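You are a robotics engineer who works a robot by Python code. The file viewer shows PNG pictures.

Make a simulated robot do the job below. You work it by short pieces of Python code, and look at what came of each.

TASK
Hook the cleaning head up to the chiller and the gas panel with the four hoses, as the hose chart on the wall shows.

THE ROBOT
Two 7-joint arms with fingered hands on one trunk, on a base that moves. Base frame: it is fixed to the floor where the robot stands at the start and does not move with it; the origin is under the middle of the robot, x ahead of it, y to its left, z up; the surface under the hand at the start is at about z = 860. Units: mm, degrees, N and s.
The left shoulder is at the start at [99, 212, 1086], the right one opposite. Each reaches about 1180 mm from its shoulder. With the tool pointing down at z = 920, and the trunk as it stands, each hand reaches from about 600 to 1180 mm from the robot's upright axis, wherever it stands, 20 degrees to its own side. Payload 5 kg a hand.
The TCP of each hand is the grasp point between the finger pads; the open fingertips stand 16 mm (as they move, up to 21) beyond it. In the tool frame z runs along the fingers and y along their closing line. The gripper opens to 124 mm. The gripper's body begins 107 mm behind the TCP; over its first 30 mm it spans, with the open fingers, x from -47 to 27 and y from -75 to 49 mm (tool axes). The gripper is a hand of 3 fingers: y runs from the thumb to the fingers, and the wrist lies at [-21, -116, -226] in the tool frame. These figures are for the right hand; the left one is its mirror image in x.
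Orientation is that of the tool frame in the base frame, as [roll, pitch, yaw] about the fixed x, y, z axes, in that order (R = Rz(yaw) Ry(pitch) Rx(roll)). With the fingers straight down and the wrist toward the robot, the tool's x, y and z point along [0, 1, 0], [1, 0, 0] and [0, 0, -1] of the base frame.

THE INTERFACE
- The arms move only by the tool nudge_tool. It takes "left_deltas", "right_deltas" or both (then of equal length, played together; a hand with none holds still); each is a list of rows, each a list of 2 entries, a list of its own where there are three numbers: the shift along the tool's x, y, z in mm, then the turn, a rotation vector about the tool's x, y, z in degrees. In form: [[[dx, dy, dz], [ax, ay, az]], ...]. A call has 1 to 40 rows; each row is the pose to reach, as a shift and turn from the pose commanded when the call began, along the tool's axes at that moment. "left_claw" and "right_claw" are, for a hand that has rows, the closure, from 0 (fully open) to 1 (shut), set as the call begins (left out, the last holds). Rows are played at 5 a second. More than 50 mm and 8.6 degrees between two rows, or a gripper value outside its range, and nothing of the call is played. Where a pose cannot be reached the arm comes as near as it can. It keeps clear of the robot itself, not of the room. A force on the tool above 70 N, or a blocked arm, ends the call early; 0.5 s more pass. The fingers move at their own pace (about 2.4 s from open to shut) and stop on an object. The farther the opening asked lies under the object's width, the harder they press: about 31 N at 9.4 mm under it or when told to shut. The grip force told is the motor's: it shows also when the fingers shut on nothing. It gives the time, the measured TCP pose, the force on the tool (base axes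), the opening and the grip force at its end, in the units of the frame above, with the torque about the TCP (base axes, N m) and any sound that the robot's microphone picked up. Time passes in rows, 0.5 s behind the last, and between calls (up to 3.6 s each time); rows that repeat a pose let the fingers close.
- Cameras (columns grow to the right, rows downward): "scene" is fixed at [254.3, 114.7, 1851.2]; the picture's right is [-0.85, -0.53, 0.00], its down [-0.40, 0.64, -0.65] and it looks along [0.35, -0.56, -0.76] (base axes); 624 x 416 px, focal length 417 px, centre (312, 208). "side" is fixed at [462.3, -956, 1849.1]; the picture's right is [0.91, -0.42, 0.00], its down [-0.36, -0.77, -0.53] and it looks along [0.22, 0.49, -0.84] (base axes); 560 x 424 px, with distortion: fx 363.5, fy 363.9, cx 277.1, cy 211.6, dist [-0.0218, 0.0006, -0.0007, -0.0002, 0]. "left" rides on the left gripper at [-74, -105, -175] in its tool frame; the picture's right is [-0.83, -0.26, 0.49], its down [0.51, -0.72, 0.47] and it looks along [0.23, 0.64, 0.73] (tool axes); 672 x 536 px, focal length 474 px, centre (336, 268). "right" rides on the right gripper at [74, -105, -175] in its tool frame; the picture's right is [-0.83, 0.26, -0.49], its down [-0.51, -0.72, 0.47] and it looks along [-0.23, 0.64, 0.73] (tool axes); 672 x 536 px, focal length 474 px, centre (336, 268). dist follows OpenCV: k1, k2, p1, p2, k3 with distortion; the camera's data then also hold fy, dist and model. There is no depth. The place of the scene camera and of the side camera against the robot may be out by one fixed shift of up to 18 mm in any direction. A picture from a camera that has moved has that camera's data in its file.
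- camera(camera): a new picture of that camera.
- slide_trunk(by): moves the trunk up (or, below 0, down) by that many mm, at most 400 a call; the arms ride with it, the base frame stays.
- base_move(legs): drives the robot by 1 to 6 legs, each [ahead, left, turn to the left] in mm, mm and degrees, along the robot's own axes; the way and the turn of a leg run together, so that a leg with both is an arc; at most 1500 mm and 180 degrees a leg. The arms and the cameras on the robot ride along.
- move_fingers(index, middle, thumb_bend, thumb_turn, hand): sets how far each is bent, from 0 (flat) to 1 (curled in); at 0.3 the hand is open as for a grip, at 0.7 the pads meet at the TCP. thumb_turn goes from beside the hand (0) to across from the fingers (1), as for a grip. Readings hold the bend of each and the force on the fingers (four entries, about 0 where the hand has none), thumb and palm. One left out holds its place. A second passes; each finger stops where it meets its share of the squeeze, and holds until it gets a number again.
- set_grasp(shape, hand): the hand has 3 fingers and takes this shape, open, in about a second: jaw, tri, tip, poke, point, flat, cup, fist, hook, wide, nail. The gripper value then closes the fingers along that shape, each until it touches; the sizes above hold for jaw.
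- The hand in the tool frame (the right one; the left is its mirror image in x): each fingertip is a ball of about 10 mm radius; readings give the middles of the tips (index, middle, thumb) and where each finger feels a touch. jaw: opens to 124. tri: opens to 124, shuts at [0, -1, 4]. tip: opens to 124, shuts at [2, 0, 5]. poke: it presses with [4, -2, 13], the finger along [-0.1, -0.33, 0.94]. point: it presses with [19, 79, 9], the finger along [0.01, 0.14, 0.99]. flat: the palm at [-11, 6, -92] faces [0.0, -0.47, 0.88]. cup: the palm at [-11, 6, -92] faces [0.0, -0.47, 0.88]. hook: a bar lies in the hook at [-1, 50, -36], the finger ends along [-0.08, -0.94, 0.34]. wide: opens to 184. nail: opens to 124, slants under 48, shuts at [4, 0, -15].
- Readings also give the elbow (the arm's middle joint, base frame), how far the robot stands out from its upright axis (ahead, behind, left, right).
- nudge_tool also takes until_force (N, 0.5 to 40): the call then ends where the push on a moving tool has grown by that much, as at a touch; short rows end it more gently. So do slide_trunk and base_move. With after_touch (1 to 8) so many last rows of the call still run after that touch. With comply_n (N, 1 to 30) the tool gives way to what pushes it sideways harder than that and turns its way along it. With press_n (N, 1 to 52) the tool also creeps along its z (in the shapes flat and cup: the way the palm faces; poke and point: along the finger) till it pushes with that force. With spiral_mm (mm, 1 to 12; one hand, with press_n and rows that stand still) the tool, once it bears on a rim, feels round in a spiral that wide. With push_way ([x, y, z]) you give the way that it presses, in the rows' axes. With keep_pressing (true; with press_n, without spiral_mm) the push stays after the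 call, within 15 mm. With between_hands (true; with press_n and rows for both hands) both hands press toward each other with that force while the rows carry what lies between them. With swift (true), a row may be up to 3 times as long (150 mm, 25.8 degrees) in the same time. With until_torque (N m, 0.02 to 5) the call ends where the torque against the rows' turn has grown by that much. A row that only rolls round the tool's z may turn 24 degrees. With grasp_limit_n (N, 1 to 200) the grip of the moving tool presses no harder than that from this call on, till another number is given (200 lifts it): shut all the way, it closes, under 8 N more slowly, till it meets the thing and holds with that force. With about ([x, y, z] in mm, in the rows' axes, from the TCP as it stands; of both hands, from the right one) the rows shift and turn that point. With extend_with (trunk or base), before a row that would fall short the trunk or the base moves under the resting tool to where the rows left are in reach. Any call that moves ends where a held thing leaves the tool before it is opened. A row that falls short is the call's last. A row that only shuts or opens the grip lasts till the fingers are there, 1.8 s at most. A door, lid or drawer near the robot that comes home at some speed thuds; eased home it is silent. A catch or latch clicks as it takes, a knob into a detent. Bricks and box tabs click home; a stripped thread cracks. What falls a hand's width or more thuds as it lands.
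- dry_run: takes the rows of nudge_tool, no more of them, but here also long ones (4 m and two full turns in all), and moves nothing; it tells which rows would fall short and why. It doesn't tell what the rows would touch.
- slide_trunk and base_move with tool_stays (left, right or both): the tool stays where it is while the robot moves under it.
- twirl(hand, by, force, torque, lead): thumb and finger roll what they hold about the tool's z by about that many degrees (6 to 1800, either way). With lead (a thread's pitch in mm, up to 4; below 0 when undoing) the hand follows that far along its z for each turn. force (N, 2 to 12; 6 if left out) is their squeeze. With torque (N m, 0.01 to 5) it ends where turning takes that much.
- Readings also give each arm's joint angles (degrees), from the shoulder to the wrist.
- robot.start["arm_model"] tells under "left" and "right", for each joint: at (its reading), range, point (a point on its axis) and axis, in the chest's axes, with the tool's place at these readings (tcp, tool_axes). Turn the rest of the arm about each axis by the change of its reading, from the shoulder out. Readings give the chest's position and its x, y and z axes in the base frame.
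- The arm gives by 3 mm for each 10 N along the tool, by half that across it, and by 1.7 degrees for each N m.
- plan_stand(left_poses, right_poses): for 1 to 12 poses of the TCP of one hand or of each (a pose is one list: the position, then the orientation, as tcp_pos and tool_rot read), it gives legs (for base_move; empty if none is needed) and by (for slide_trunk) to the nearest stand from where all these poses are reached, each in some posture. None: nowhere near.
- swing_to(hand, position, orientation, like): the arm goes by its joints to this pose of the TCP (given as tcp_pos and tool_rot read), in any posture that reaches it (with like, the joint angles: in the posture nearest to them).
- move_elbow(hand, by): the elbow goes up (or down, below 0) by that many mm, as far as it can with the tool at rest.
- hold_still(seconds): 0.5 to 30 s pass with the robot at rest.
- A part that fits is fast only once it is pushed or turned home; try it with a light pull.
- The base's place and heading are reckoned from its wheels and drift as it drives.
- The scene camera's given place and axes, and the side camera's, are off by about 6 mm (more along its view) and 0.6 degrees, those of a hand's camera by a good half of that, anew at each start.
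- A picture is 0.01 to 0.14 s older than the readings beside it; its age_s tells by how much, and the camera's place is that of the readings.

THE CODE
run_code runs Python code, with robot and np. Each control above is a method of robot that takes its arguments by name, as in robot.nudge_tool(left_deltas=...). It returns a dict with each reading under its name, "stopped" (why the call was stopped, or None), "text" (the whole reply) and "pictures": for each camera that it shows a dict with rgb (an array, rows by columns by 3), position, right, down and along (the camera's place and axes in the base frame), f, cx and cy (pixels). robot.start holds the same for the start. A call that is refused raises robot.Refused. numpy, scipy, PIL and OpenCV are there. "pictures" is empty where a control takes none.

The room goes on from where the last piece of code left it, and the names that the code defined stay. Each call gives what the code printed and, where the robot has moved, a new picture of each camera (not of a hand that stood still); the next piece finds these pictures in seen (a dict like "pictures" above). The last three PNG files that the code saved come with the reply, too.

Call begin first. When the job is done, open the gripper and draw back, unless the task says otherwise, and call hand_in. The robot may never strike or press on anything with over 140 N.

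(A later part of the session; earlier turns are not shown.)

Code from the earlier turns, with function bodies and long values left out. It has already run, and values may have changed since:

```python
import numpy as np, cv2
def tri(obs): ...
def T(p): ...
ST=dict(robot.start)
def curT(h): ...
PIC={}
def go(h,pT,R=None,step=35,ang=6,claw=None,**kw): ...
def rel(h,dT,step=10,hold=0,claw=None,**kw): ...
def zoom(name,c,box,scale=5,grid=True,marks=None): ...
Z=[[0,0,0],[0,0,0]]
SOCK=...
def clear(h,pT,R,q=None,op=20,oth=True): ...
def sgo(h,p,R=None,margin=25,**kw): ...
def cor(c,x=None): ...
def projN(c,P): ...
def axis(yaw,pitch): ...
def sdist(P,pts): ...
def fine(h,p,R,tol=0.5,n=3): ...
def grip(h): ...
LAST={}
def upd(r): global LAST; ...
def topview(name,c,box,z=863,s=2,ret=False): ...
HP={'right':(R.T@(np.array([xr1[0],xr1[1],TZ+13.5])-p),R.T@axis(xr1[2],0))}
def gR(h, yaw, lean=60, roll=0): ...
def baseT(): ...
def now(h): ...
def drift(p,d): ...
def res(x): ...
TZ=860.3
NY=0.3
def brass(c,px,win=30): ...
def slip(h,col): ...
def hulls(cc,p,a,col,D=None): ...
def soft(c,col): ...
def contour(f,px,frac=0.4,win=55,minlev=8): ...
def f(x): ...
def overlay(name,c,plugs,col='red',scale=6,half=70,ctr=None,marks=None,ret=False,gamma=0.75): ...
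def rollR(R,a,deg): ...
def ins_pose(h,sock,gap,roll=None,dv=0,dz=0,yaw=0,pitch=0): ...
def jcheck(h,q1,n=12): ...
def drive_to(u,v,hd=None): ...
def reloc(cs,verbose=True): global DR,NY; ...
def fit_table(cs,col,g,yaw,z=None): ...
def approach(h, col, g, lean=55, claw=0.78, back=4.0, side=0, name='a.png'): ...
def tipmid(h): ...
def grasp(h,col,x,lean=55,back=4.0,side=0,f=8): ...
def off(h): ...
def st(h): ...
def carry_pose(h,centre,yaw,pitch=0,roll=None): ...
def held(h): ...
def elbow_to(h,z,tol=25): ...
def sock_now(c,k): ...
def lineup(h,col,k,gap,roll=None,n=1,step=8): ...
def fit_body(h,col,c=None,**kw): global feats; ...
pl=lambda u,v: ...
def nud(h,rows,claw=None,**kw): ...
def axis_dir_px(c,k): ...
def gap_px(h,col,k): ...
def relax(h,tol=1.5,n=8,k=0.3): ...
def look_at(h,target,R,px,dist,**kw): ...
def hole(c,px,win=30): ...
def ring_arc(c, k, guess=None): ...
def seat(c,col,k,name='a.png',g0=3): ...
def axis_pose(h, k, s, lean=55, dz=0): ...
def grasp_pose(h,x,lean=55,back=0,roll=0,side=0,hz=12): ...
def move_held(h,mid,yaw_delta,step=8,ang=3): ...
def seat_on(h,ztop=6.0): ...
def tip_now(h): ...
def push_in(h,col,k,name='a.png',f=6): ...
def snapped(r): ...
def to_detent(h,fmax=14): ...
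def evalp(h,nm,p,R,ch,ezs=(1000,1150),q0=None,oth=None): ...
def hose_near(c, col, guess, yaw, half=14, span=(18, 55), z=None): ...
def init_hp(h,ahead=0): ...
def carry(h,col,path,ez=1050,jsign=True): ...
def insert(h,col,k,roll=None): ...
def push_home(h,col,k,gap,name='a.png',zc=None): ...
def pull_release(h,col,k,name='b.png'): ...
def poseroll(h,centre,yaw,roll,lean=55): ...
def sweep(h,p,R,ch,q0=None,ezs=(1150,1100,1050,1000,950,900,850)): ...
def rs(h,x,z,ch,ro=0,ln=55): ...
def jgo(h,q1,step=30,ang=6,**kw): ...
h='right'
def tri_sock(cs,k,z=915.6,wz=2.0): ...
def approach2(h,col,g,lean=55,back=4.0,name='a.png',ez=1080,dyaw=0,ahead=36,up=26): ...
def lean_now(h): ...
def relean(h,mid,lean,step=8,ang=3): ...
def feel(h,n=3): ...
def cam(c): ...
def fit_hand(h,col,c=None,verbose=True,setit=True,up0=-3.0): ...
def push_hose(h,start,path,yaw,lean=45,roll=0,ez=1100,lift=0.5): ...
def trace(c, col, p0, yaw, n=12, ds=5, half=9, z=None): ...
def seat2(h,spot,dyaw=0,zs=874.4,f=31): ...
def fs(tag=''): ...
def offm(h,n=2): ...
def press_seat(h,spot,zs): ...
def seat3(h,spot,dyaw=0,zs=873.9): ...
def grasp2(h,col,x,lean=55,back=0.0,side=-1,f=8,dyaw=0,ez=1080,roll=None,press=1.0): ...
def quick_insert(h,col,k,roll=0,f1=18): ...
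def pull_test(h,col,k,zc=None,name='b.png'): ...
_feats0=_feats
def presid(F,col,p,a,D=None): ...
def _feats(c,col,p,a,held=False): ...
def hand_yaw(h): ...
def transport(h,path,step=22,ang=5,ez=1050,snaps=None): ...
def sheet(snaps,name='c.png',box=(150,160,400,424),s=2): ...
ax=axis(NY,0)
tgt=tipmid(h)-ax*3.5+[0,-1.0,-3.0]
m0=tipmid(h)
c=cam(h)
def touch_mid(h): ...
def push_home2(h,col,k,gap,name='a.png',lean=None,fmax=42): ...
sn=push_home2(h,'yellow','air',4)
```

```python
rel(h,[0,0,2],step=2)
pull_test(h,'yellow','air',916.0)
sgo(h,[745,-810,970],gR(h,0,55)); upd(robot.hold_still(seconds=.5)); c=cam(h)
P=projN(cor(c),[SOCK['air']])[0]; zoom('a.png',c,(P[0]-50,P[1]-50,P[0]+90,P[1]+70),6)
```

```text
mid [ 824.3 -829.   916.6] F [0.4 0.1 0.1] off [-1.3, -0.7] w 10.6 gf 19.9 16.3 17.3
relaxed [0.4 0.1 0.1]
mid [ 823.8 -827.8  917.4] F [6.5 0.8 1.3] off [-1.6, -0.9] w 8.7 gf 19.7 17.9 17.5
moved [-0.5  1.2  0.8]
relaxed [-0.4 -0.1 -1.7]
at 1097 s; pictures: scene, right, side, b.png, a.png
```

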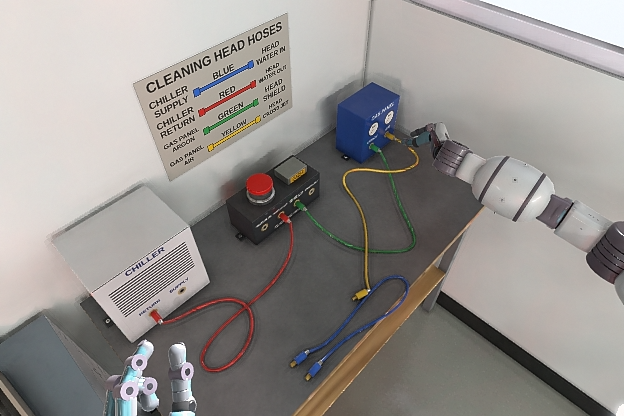

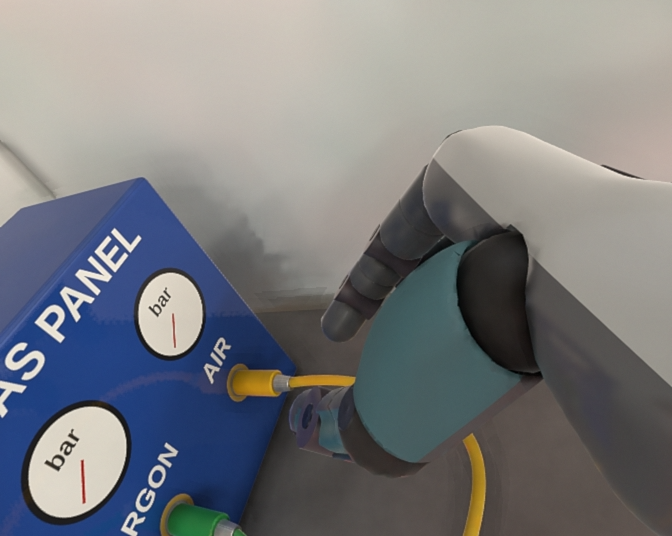

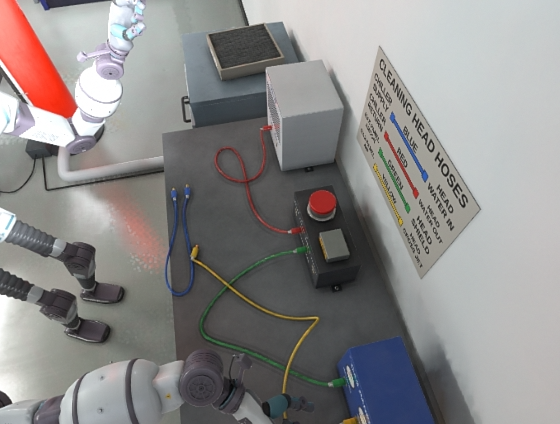

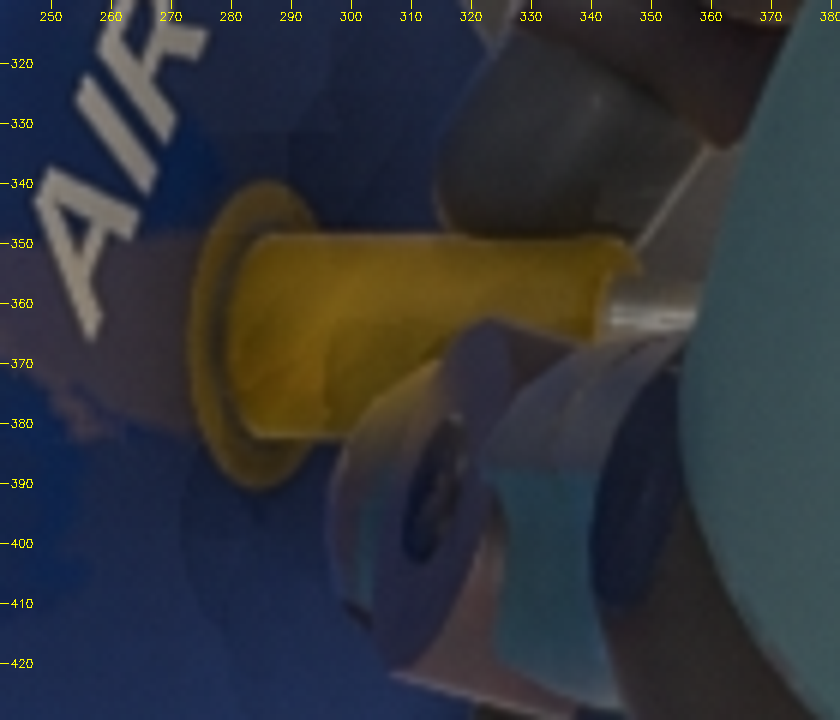

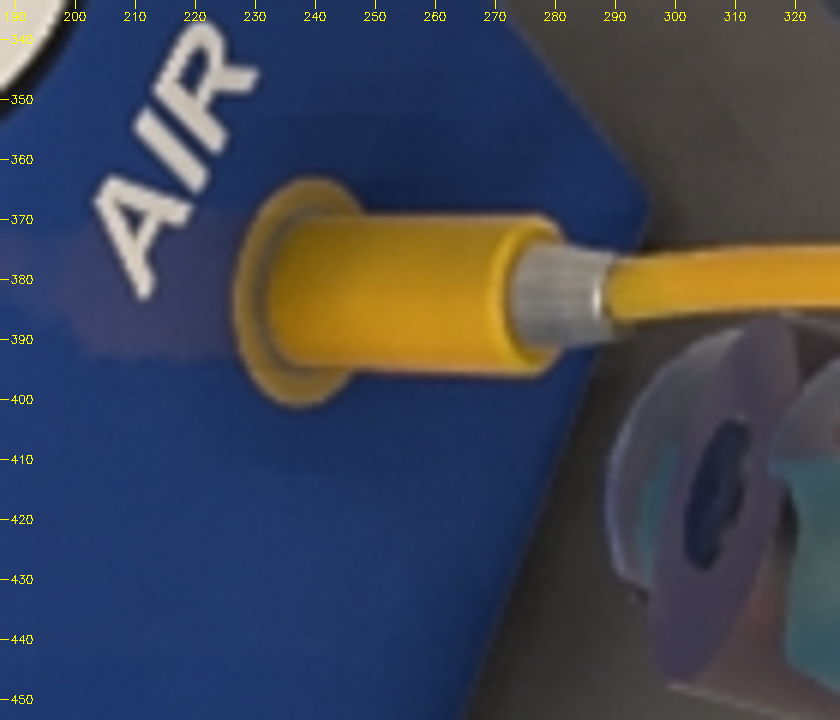

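```python
sgo(h,[700,-760,1040],gR(h,5,45)); elbow_to(h,1100,40)
sgo(h,[560,-430,1030],gR(h,55,40)); elbow_to(h,1060,40); upd(robot.hold_still(seconds=.5))
c=cam(h); topview('a.png',c,(420,760,-500,-100),s=2.2); c1=cam('scene'); c2=cam('side')
print(T(tri([(c1,346,178),(c2,317,319)])) if False else '')
topview('b.png',c2,(400,900,-850,150),s=1.5); topview('c.png',c1,(400,900,-850,150),s=1.5); print(ST[h+'_joint angles'])
```

```text
[90.7, 50.6, -56.8, 115.4, 49.3, -62.4, 90.0]
at 1104 s; pictures: scene, right, side, a.png, b.png, c.png
```

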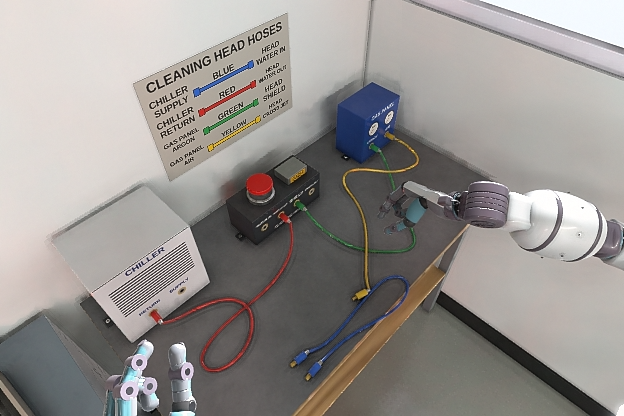

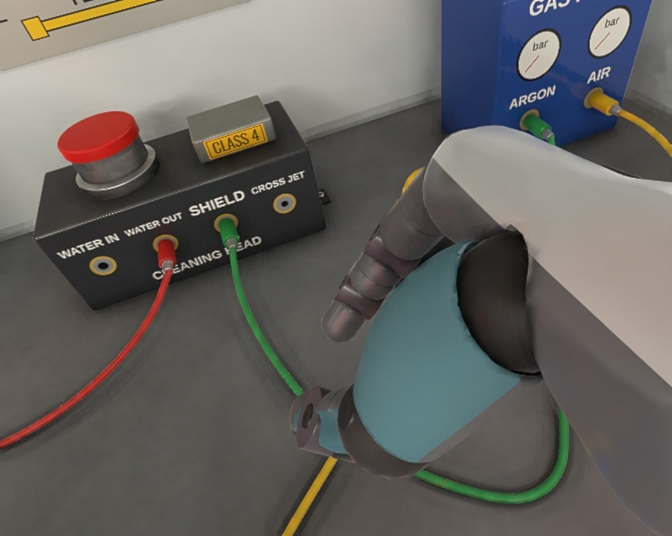

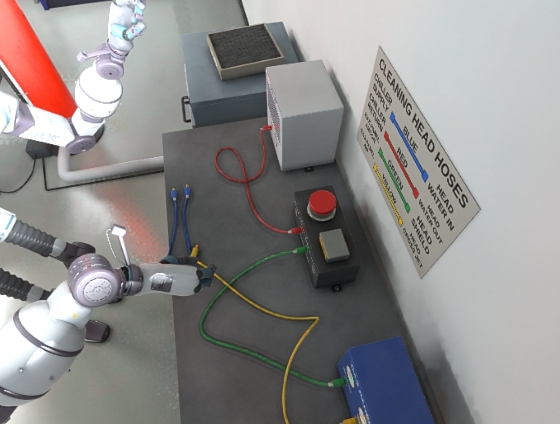

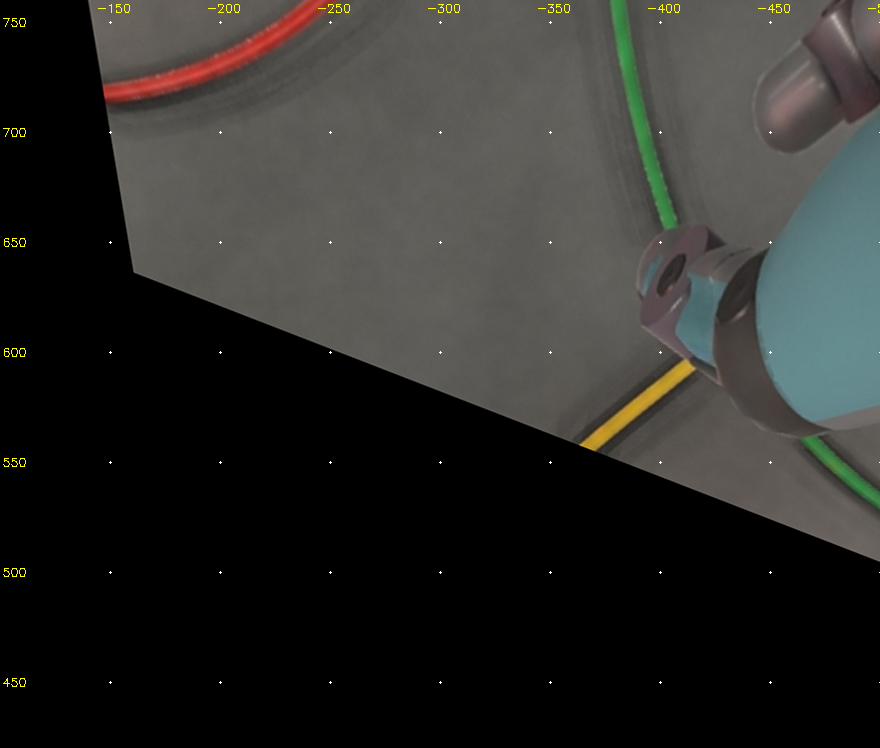

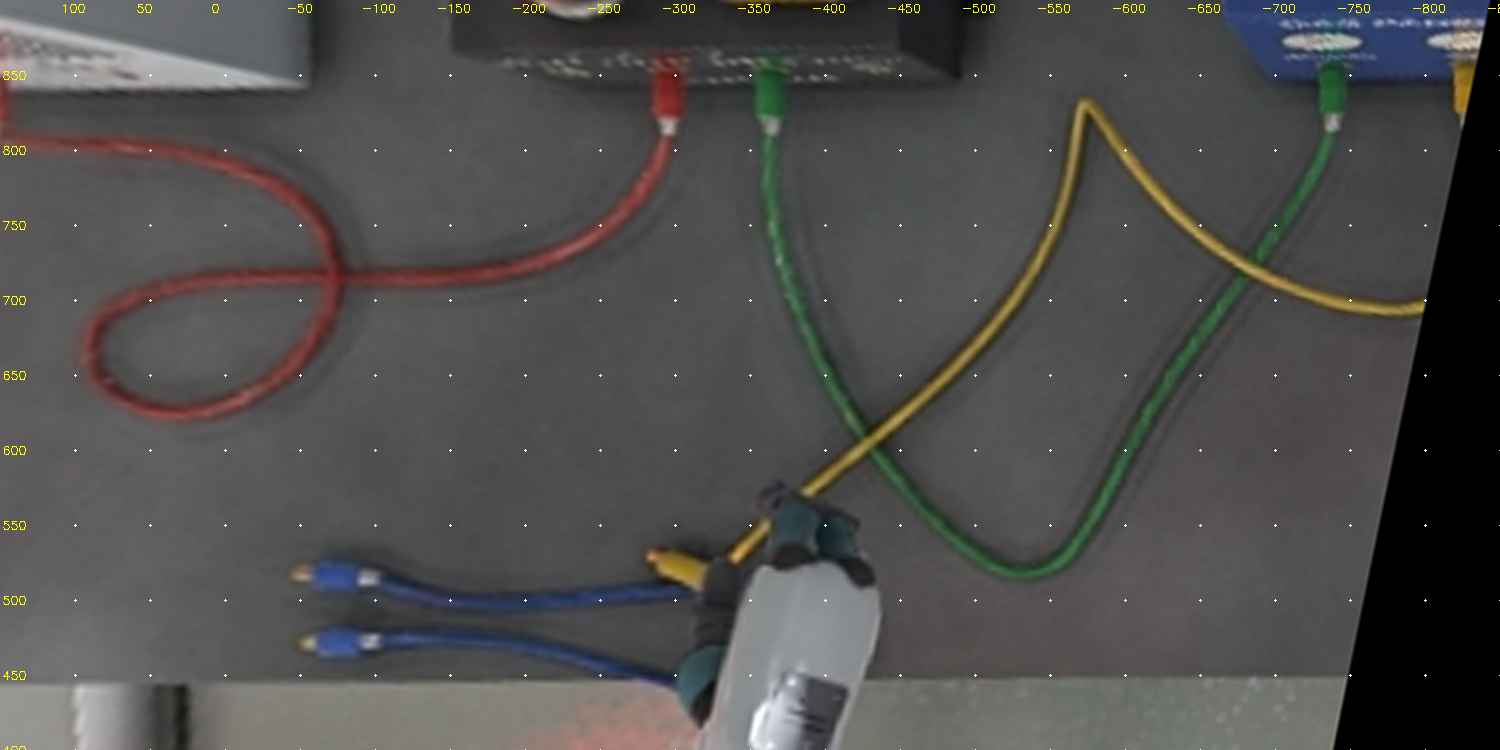

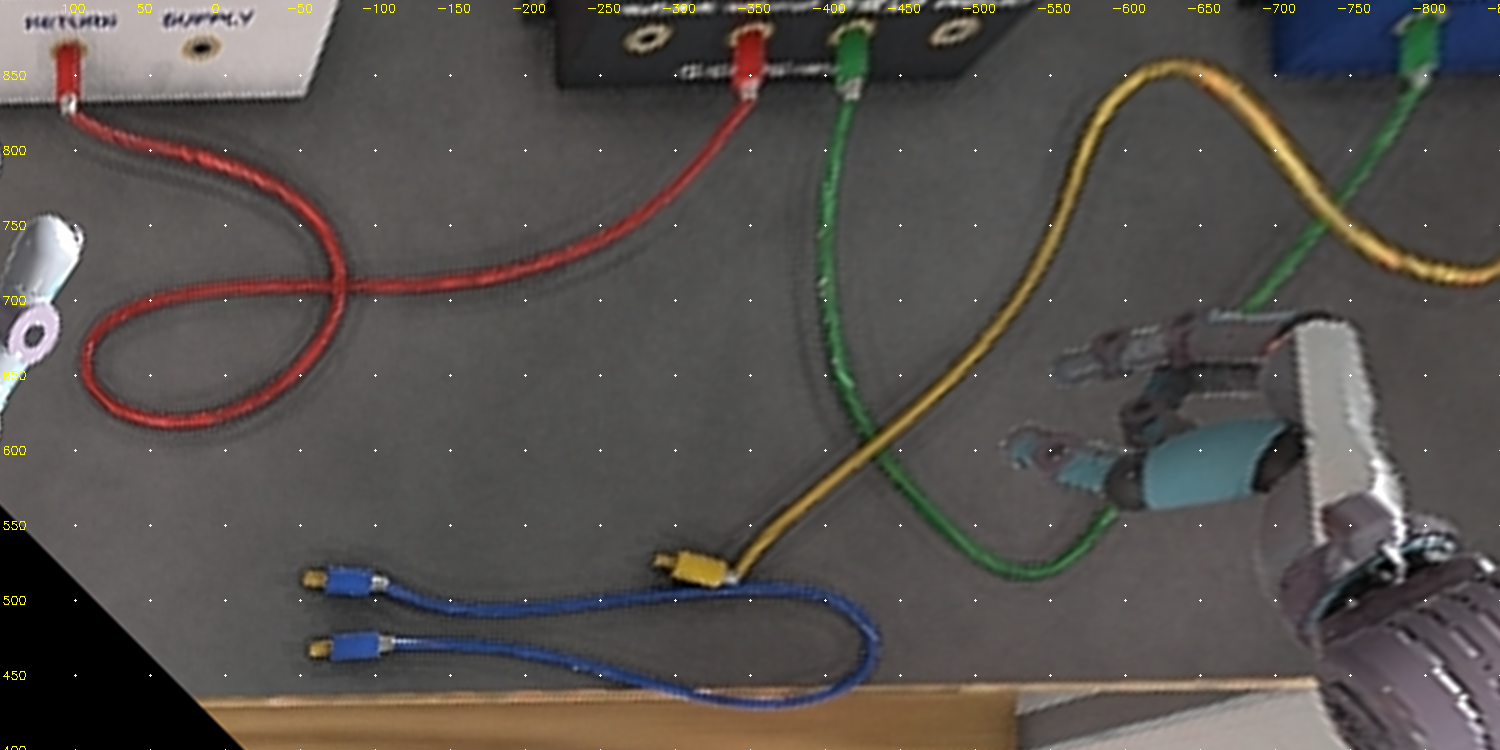

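```python
push_hose(h,[540,-401],[[563,-379],[587,-356]],42,45,roll=4,ez=1050)
sgo(h,[530,-385,950],gR(h,70,50)); elbow_to(h,1040,40); upd(robot.hold_still(seconds=.5))
c=cam(h); topview('a.png',c,(430,680,-420,-120),s=3); print(ST[h+'_joint angles'])
```

```text
STOP: stopped in row 7 (right hand): the force on the tool changed by as much as was asked; the comma
[[ 546.5 -403.9  875.5]
 [ 533.4 -394.5  874.2]] None
mid [ 563.7 -380.2  874.9] F [0.4 0.1 0.3] off None w 0.0 gf 4.2 0.0 0.0
mid [ 585.6 -354.6  876.2] F [ 0.2  0.5 -0.5] off None w 0.0 gf 9.5 0.0 0.0
[83.9, 54.6, -62.8, 113.6, 59.4, -36.8, 76.7]
at 1122 s; pictures: scene, right, side, a.png
```

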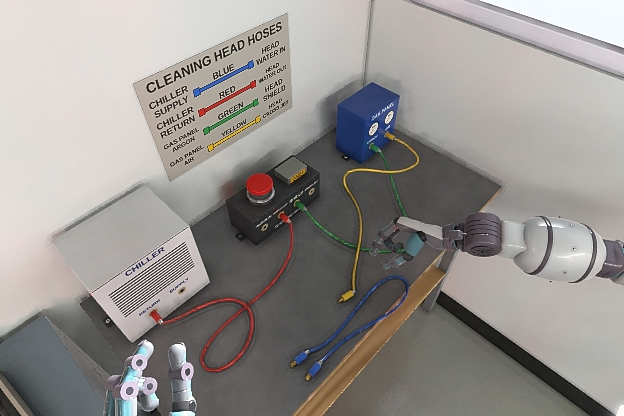

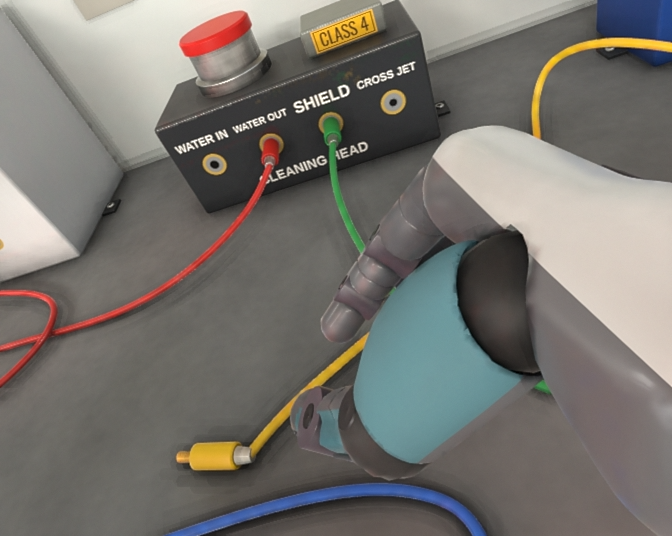

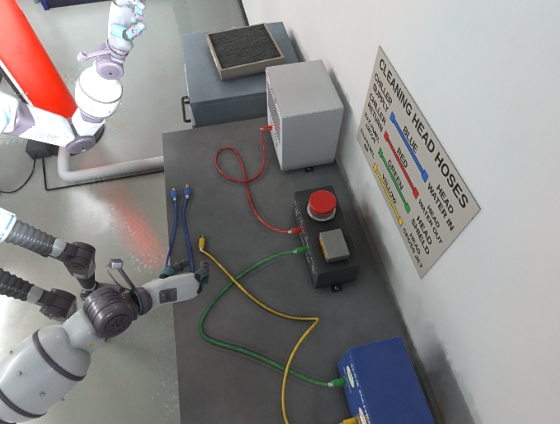

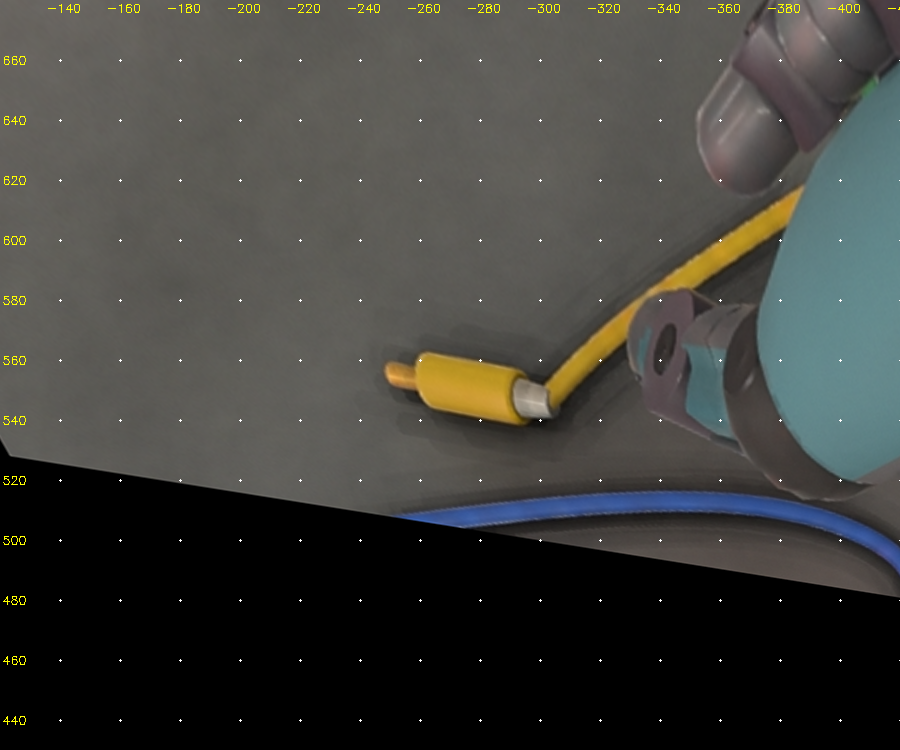

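```python
x,e=fit_table([c],'yellow',[549,-278],80); print(x,e)
x=approach2(h,'yellow',x,lean=56,ez=1030,ahead=40,up=30)
tr=trace(PIC[h],'blue',[509,-305],95,n=13); print(tr)
for k_ in ('cross','win'): print(k_,SOCK[k_],tri_sock([c,PIC[h]],k_))
```

```text
[ 547.1 -282.3   79.8] 0.71
plug [ 550.  -276.6   78.3] 0.93 [(31, 'f', 'table'), (64, 'p', 'table'), (88, 'w', 'table')] [79.0, 49.4, -63.9, 110.3, 58.5, -29.2, 74.1]
[[ 512.3 -299.7   95. ]
 [ 511.9 -294.7   96.1]
 [ 511.3 -289.7   95.6]
 [ 510.9 -284.8   95.3]
 [ 510.4 -279.8   97.1]
 [ 509.7 -274.8   96.8]
 [ 509.2 -269.9   97. ]
 [ 508.5 -264.9   97.5]
 [ 507.9 -259.9   96.6]
 [ 507.3 -255.    97. ]
 [ 506.7 -250.    98. ]]
cross [ 847.8 -452.2  915.7] was [ 843.7 -451.1  915.4] res [-0.6 -1.6  0.8  1.8  0.3]
cross [ 843.7 -451.1  915.4] [ 847.8 -452.2  915.7]
win [ 845.6 -260.3  915.7] was [ 842.6 -259.5  915.5] res [-0.8 -1.2  0.9  1.4  0.2]
win [ 842.6 -259.5  915.5] [ 845.6 -260.3  915.7]
at 1123 s; pictures: scene, right, side, a.png
```

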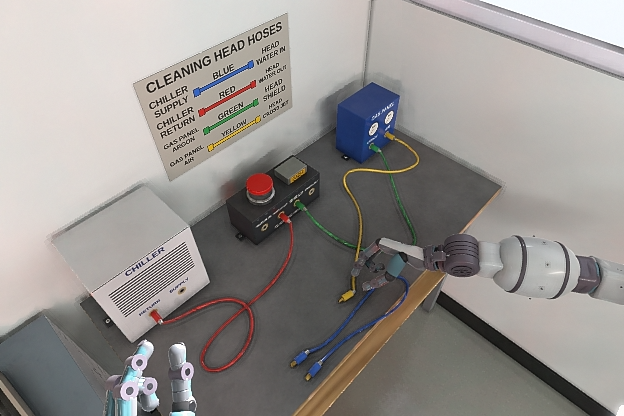

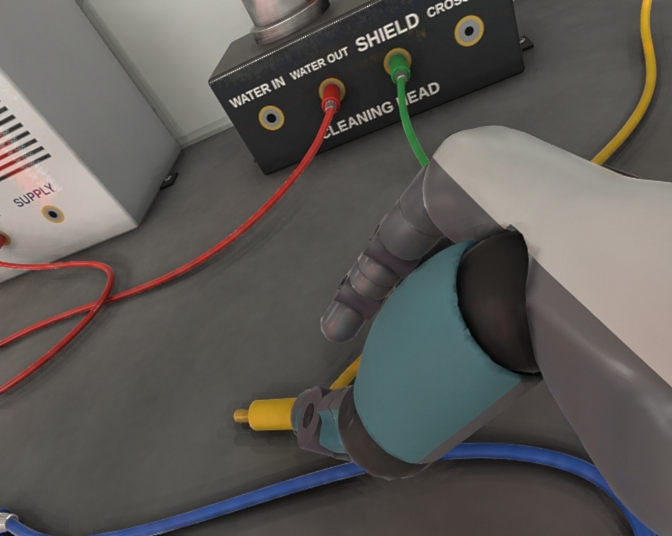

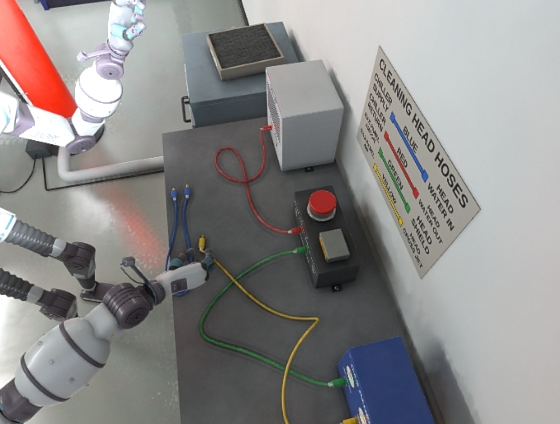

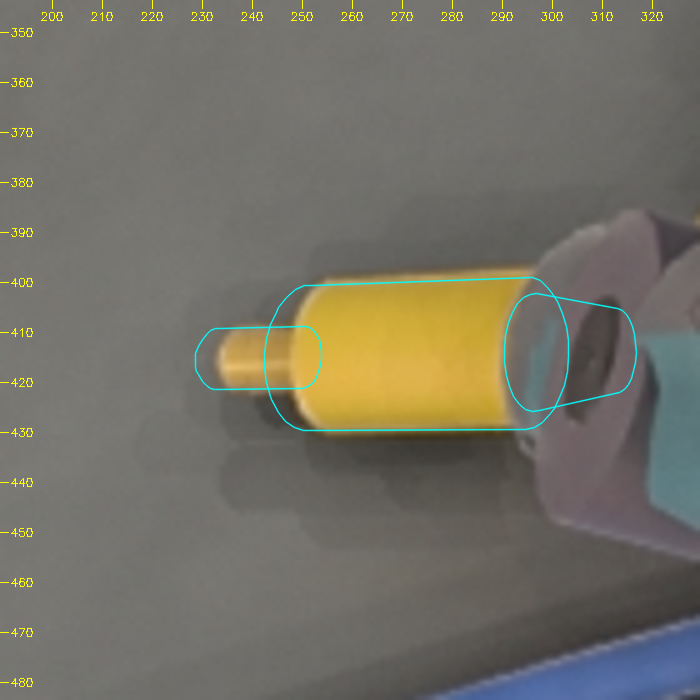

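```python
def _feats(c,col,p,a,held=False):
    if col!='yellow': return _feats0(c,col,p,a,held)
    cc=cor(c); bo,br=soft(c,col); pb=projN(cc,[p+a*4])[0]+([0,-8] if held else [0,0])
    hb,hn,hf=hulls(cc,p,a,col); out=[]
    for fr,nipple in ((0.52,False),(0.22,True)):
        P=contour(bo,pb,frac=fr,win=70)
        if len(P):
            db,dn=sdist(hb,P),sdist(hn,P); nip=(db>3)&(dn<db)
            P=P[(np.minimum(db,dn)<9)&(nip if nipple else (db<3)|(db<dn))]
        out.append(P)
    return cc,out[0],out[1]
feats=_feats
c=PIC[h]
for g in ([549.4,-279.3],[549,-283],[550,-276]):
    x,e=fit_table([c],'yellow',g,79); print(x,e)
x,e=fit_table([c],'yellow',[549.4,-279.3],79); F_=feats(c,'yellow',np.r_[x[:2],TZ+8],axis(x[2],0))
overlay('a.png',c,[(np.r_[x[:2],TZ+8],axis(x[2],0))],'yellow',half=60,scale=7,marks=list(np.vstack(F_[1:])))
for x_,z in (([508,-268,75],12),([560,-290,55],45),([660,-370,20],70),([730,-452,0],40),([790,-452,0],12),([822,-452,0],43)):
    p,R=grasp_pose(h,np.array(x_,float),56,0,roll=3); print(x_,sweep(h,p+[0,0,z],R,None,ezs=(1100,1050,1000)),clear(h,p+[0,0,z],R,None,12)[:2])
```

```text
[ 550.4 -276.    79.1] 0.2
[ 550.4 -276.    79.1] 0.2
[ 550.4 -276.    79.1] 0.2
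[508, -268, 75] [(1100, 141, 'er', 25, -27), (1050, 149, 'er', 25, -30), (1000, 159, 'ft', 25, -34)] [(13, 'f', 'table'), (44, 'p', 'table')]
[560, -290, 55] [(1100, 157, 'er', 24, -49), (1050, 165, 'er', 24, -51), (1000, 167, 'ft', 24, -53)] [(46, 'f', 'table'), (77, 'p', 'table')]
[660, -370, 20] [(1100, 150, 'ft', 11, -81), (1050, 136, 'ft', 18, -82), (1000, 123, 'ft', 26, -83)] [(71, 'f', 'table'), (102, 'p', 'table')]
[730, -452, 0] [(1100, 112, 'ft', 3, -87), (1050, 95, 'ft', 10, -89), (1000, 76, 'ft', 18, -90)] [(41, 'f', 'table'), (72, 'p', 'table')]
[790, -452, 0] [(1100, 94, 'ft', 3, -80), (1050, 75, 'ft', 10, -82), (1000, 51, 'ft', 18, -82)] [(13, 'f', 'table'), (36, 'f', 'head')]
[822, -452, 0] [(1100, 115, 'ft', 8, -79), (1050, 92, 'ft', 16, -80), (1000, 67, 'ft', 24, -81)] [(4, 'f', 'head'), (16, 'f', 'head2')]
at 1123 s; pictures: a.png
```

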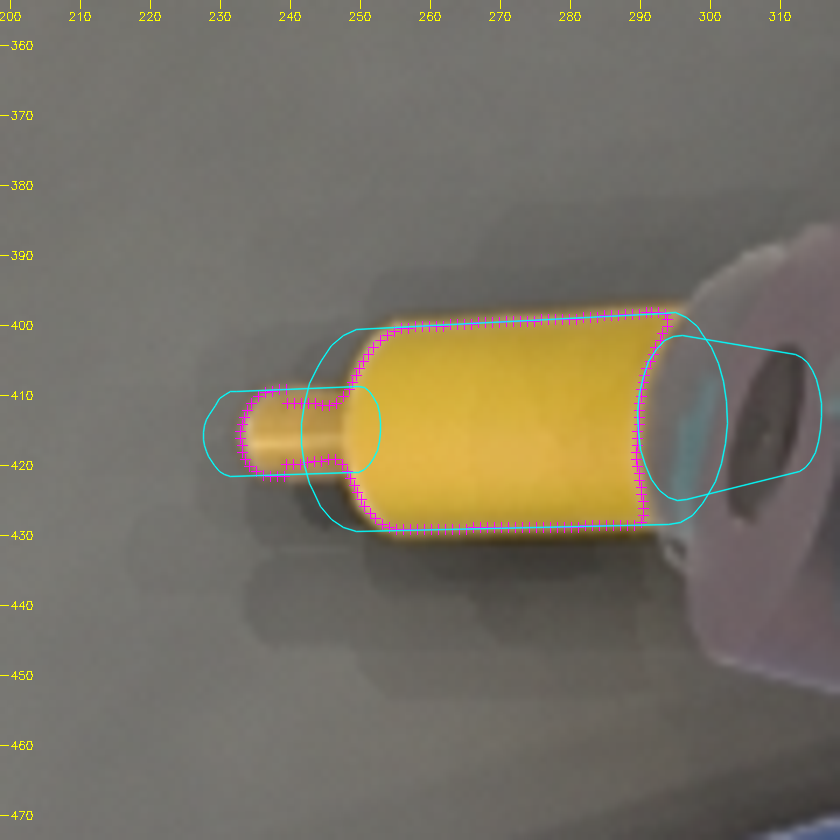

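```python
xy2=np.array([549.8,-279.3,79.]); V2=[c]
sgo(h,[640,-380,960],gR(h,25,50)); elbow_to(h,1060,40); upd(robot.hold_still(seconds=.5)); V2.append(cam(h))
sgo(h,[785,-452,925],gR(h,0,52)); elbow_to(h,1060,40); upd(robot.hold_still(seconds=.5)); V2.append(cam(h)); print(now(h),ST[h+'_joint angles'])
print(tri_sock(V2[1:],'cross',z=916.2)); print(tri_sock(V2[:2],'win',z=916.2))
```

```text
[(35, 'f', 'head'), (47, 'f', 'head2'), (52, 'f', 'table')] [96.5, 19.4, -74.1, 78.3, 7.3, -82.5, 146.9]
cross [ 842.8 -451.7  916.4] was [ 843.7 -451.1  915.4] res [ 1.5 -0.4 -0.6  0.7  0.3]
[ 842.8 -451.7  916.4]
win [ 843.  -260.3  916.4] was [ 842.6 -259.5  915.5] res [ 0.2  1.9 -0.4 -1.   0.4]
[ 843.  -260.3  916.4]
at 1130 s; pictures: scene, right, side
```

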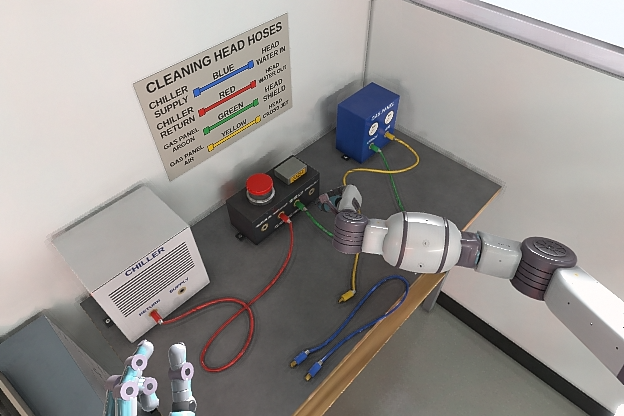

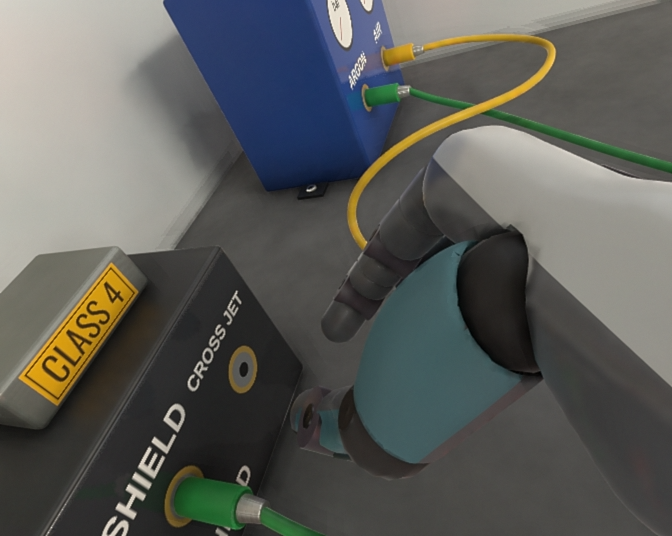

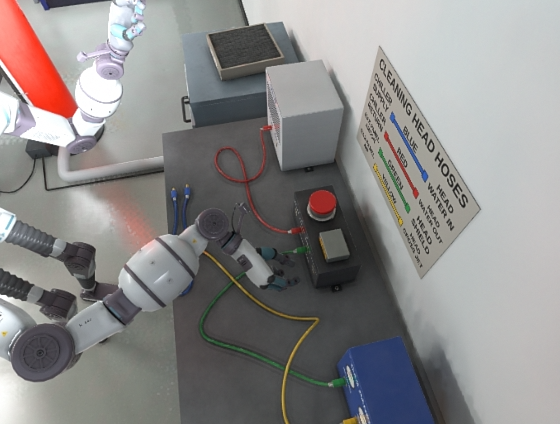

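```python
SOCK['cross']=np.array([842.2,-451.7,916.2]); SOCK['win']=np.array([842.0,-260.3,916.2])
sgo(h,[680,-400,965],gR(h,15,52)); elbow_to(h,1060,40)
x=approach2(h,'yellow',xy2,lean=56,ez=1030,ahead=52,up=30); print('x',x)
tr=trace(PIC[h],'blue',[509,-305],95,n=13); spot=tr[6]; print(spot)
if np.linalg.norm(x[:2]-xy2[:2])>3: x=(x+xy2)/2
nud(h,[Z]*3,claw=0.8); snaps=[]
ok=grasp2(h,'yellow',x,lean=57,back=1.5,side=-1,dyaw=0,ez=1030,f=8)
if ok: ok=seat3(h,[spot[0]-1.2,spot[1]],-4)
if ok:
    ok=transport(h,[([570,-290,905],55),([670,-370,925],22),([765,-452,908],0)],snaps=snaps)
    sheet(snaps)
if ok:
    ft=np.array(ST[h+'_fingertips']); a0=np.array([0.62,-0.1,0.78]); HP[h]=((ft[0]+ft[2])/2,a0/np.linalg.norm(a0))
    c,p,a,pts=fit_hand(h,'yellow'); c,p,a,pts=fit_hand(h,'yellow',c); print(lean_now(h)); grip(h)
    overlay('b.png',c,[(p,a)],'yellow',half=70,scale=6,marks=list(pts))
print(ok)
```

```text
plug [ 547.9 -280.2   79.8] 0.26 [(31, 'f', 'table'), (63, 'p', 'table'), (89, 'w', 'table')] [82.9, 51.3, -68.9, 110.6, 58.2, -26.7, 77.7]
x [ 547.9 -280.2   79.8]
[ 507.4 -270.    97.8]
STOP: stopped in row 10 (right hand): the force on the tool changed by as much as was asked; the comm
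down [ 567.7 -285.8  871.1] [ 523.4 -275.   872.7] None [(0, 'f', 'table'), (29, 'p', 'table'), (58, 'w', 'table')] [79.5, 45.3, -67.6, 109.2, 52.8, -29.9, 81.8]
w 4.8 gf 8.3 touch [[0.6, 6.9, 5.4], None, [-1.9, -8.6, 6.1]] ff [9.8, 0.0, 0.0, 0.1, 11.0, 0.0] tips [[3.5, 12.9, 6.1], [-13.4, -4.4, -71.2], [-0.1, -15.9, 3.6]]
ahead -0.23493644421262708 mid z 872.4634149742432
False
at 1146 s; pictures: scene, right, side, a.png
```

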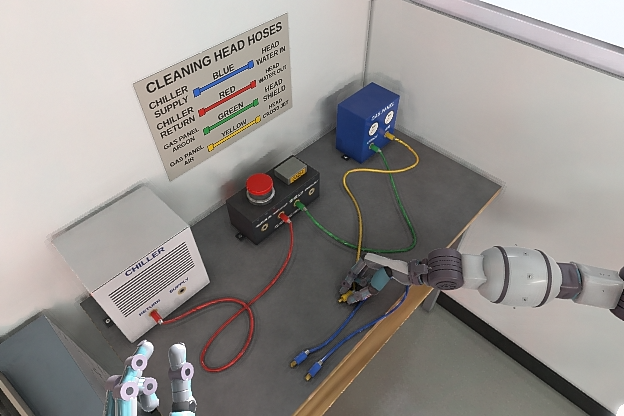

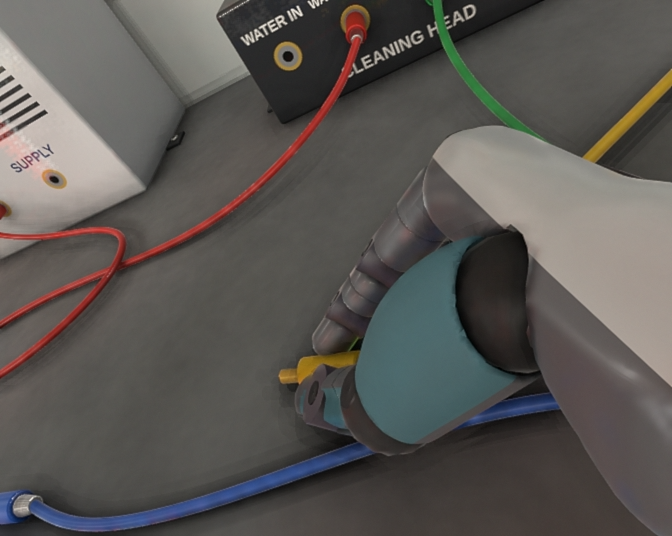

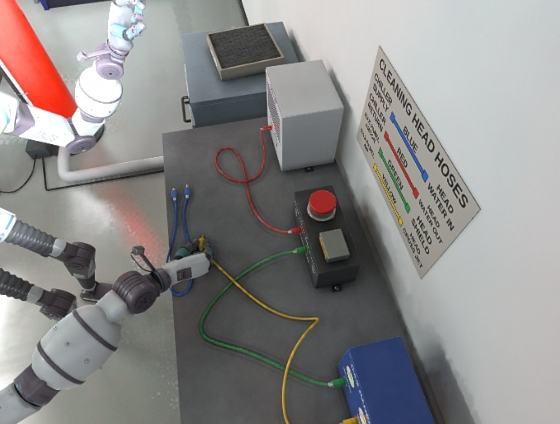

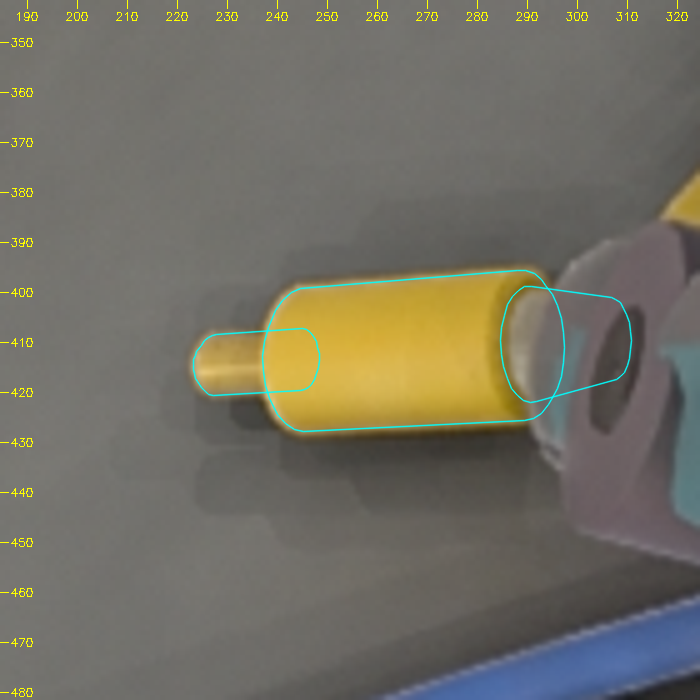

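```python
def held(h):
    t=LAST.get(h+'_touch'); return bool(t and t[0] and t[2] and abs(t[0][1]-t[2][1])>11 and ST[h+'_width']>1)
nud(h,[Z]); st(h)
ok=seat3(h,[spot[0]-1.2,spot[1]],-4)
if ok:
    ok=transport(h,[([570,-290,905],55),([670,-370,925],22),([765,-452,908],0)],snaps=snaps)
    sheet(snaps)
if ok:
    ft=np.array(ST[h+'_fingertips']); a0=np.array([0.62,-0.1,0.78]); HP[h]=((ft[0]+ft[2])/2,a0/np.linalg.norm(a0))
    c,p,a,pts=fit_hand(h,'yellow'); c,p,a,pts=fit_hand(h,'yellow',c); print(lean_now(h)); grip(h)
    overlay('b.png',c,[(p,a)],'yellow',half=70,scale=6,marks=list(pts))
print(ok)
```

```text
mid [ 545.1 -279.4  872.5] F [ 0.1 -0.5  2.6] off [-1.7, -4.1] w 4.8 gf 8.3 9.8 11.0
STOP: stopped in row 5 (right hand): the force on the tool changed by as much as was asked; the comma
mid [ 504.8 -272.1  880.4] F [0.2 0.3 2.1] off [-2.5, -3.2] w 4.8 gf 8.1 10.3 9.6
mid [ 503.4 -271.4  872.1] F [ 0.1 -0.7  2.4] off None w 12.9 gf 0.1 0.0 2.1
mid [ 504.6 -270.8  873.2] F [0.2 0.7 0.7] off None w 15.8 gf 0.0 0.0 0.2
mid [ 504.5 -270.5  874.3] F [ 0.3  1.4 -0.9] off [-1.4, 1.2] w 9.5 gf 13.9 13.5 13.7
mid [ 504.6 -269.6  887.3] F [ 0.3 -0.5 -0.4] off [-1.2, 1.3] w 9.5 gf 13.6 13.8 13.6
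SEAT 0 0.18333333333333335
mid [ 569.7 -290.   905.1] F [-0.7  0.1 -0.1] off [-0.5, 1.2] w 9.5 gf 13.1 13.5 13.7
     [67.3, 36.4, -53.0, 118.0, 15.9, -57.1, 113.4] 908.3130057698472 [(33, 'f', 'table'), (62, 'p', 'table')]
mid [ 670.3 -370.3  923.1] F [-0.2  0.5 -0.7] off [-0.8, 0.5] w 9.4 gf 14.2 13.5 13.8
     [91.5, 31.5, -76.7, 105.5, 6.3, -80.7, 151.2] 1020.2527093429583 [(51, 'f', 'table'), (81, 'p', 'table')]
mid [ 763.2 -453.2  911.9] F [-0.4 -0.3 -0.5] off [-0.8, -0.1] w 9.4 gf 13.9 13.6 13.8
     [91.4, 19.2, -70.7, 81.7, 0.7, -88.5, 155.1] 1004.8739959282491 [(40, 'f', 'table'), (63, 'f', 'head')]
in hand [0.8 0.8 3.1] [0.641, -0.2, 0.741] ahead -1.7 side 0.6 up 0.4 | yaw 3.5 pitch 8.3 tip [ 789.1 -454.   915.6] res 0.39 87 49
in hand [0.8 0.8 3.1] [0.641, -0.2, 0.741] ahead -1.7 side 0.6 up 0.4 | yaw 3.5 pitch 8.3 tip [ 789.1 -454.   915.6] res 0.39 87 49
56.98518751830351
w 9.4 gf 13.9 touch [[2.3, 6.4, 5.1], None, [0.6, -8.7, 4.1]] ff [13.6, 0.0, 0.0, 0.0, 13.8, 0.0] tips [[3.7, 13.0, 5.2], [-12.0, -4.2, -71.8], [-0.4, -16.8, 3.2]]
True
at 1165 s; pictures: scene, right, side, c.png, b.png
```

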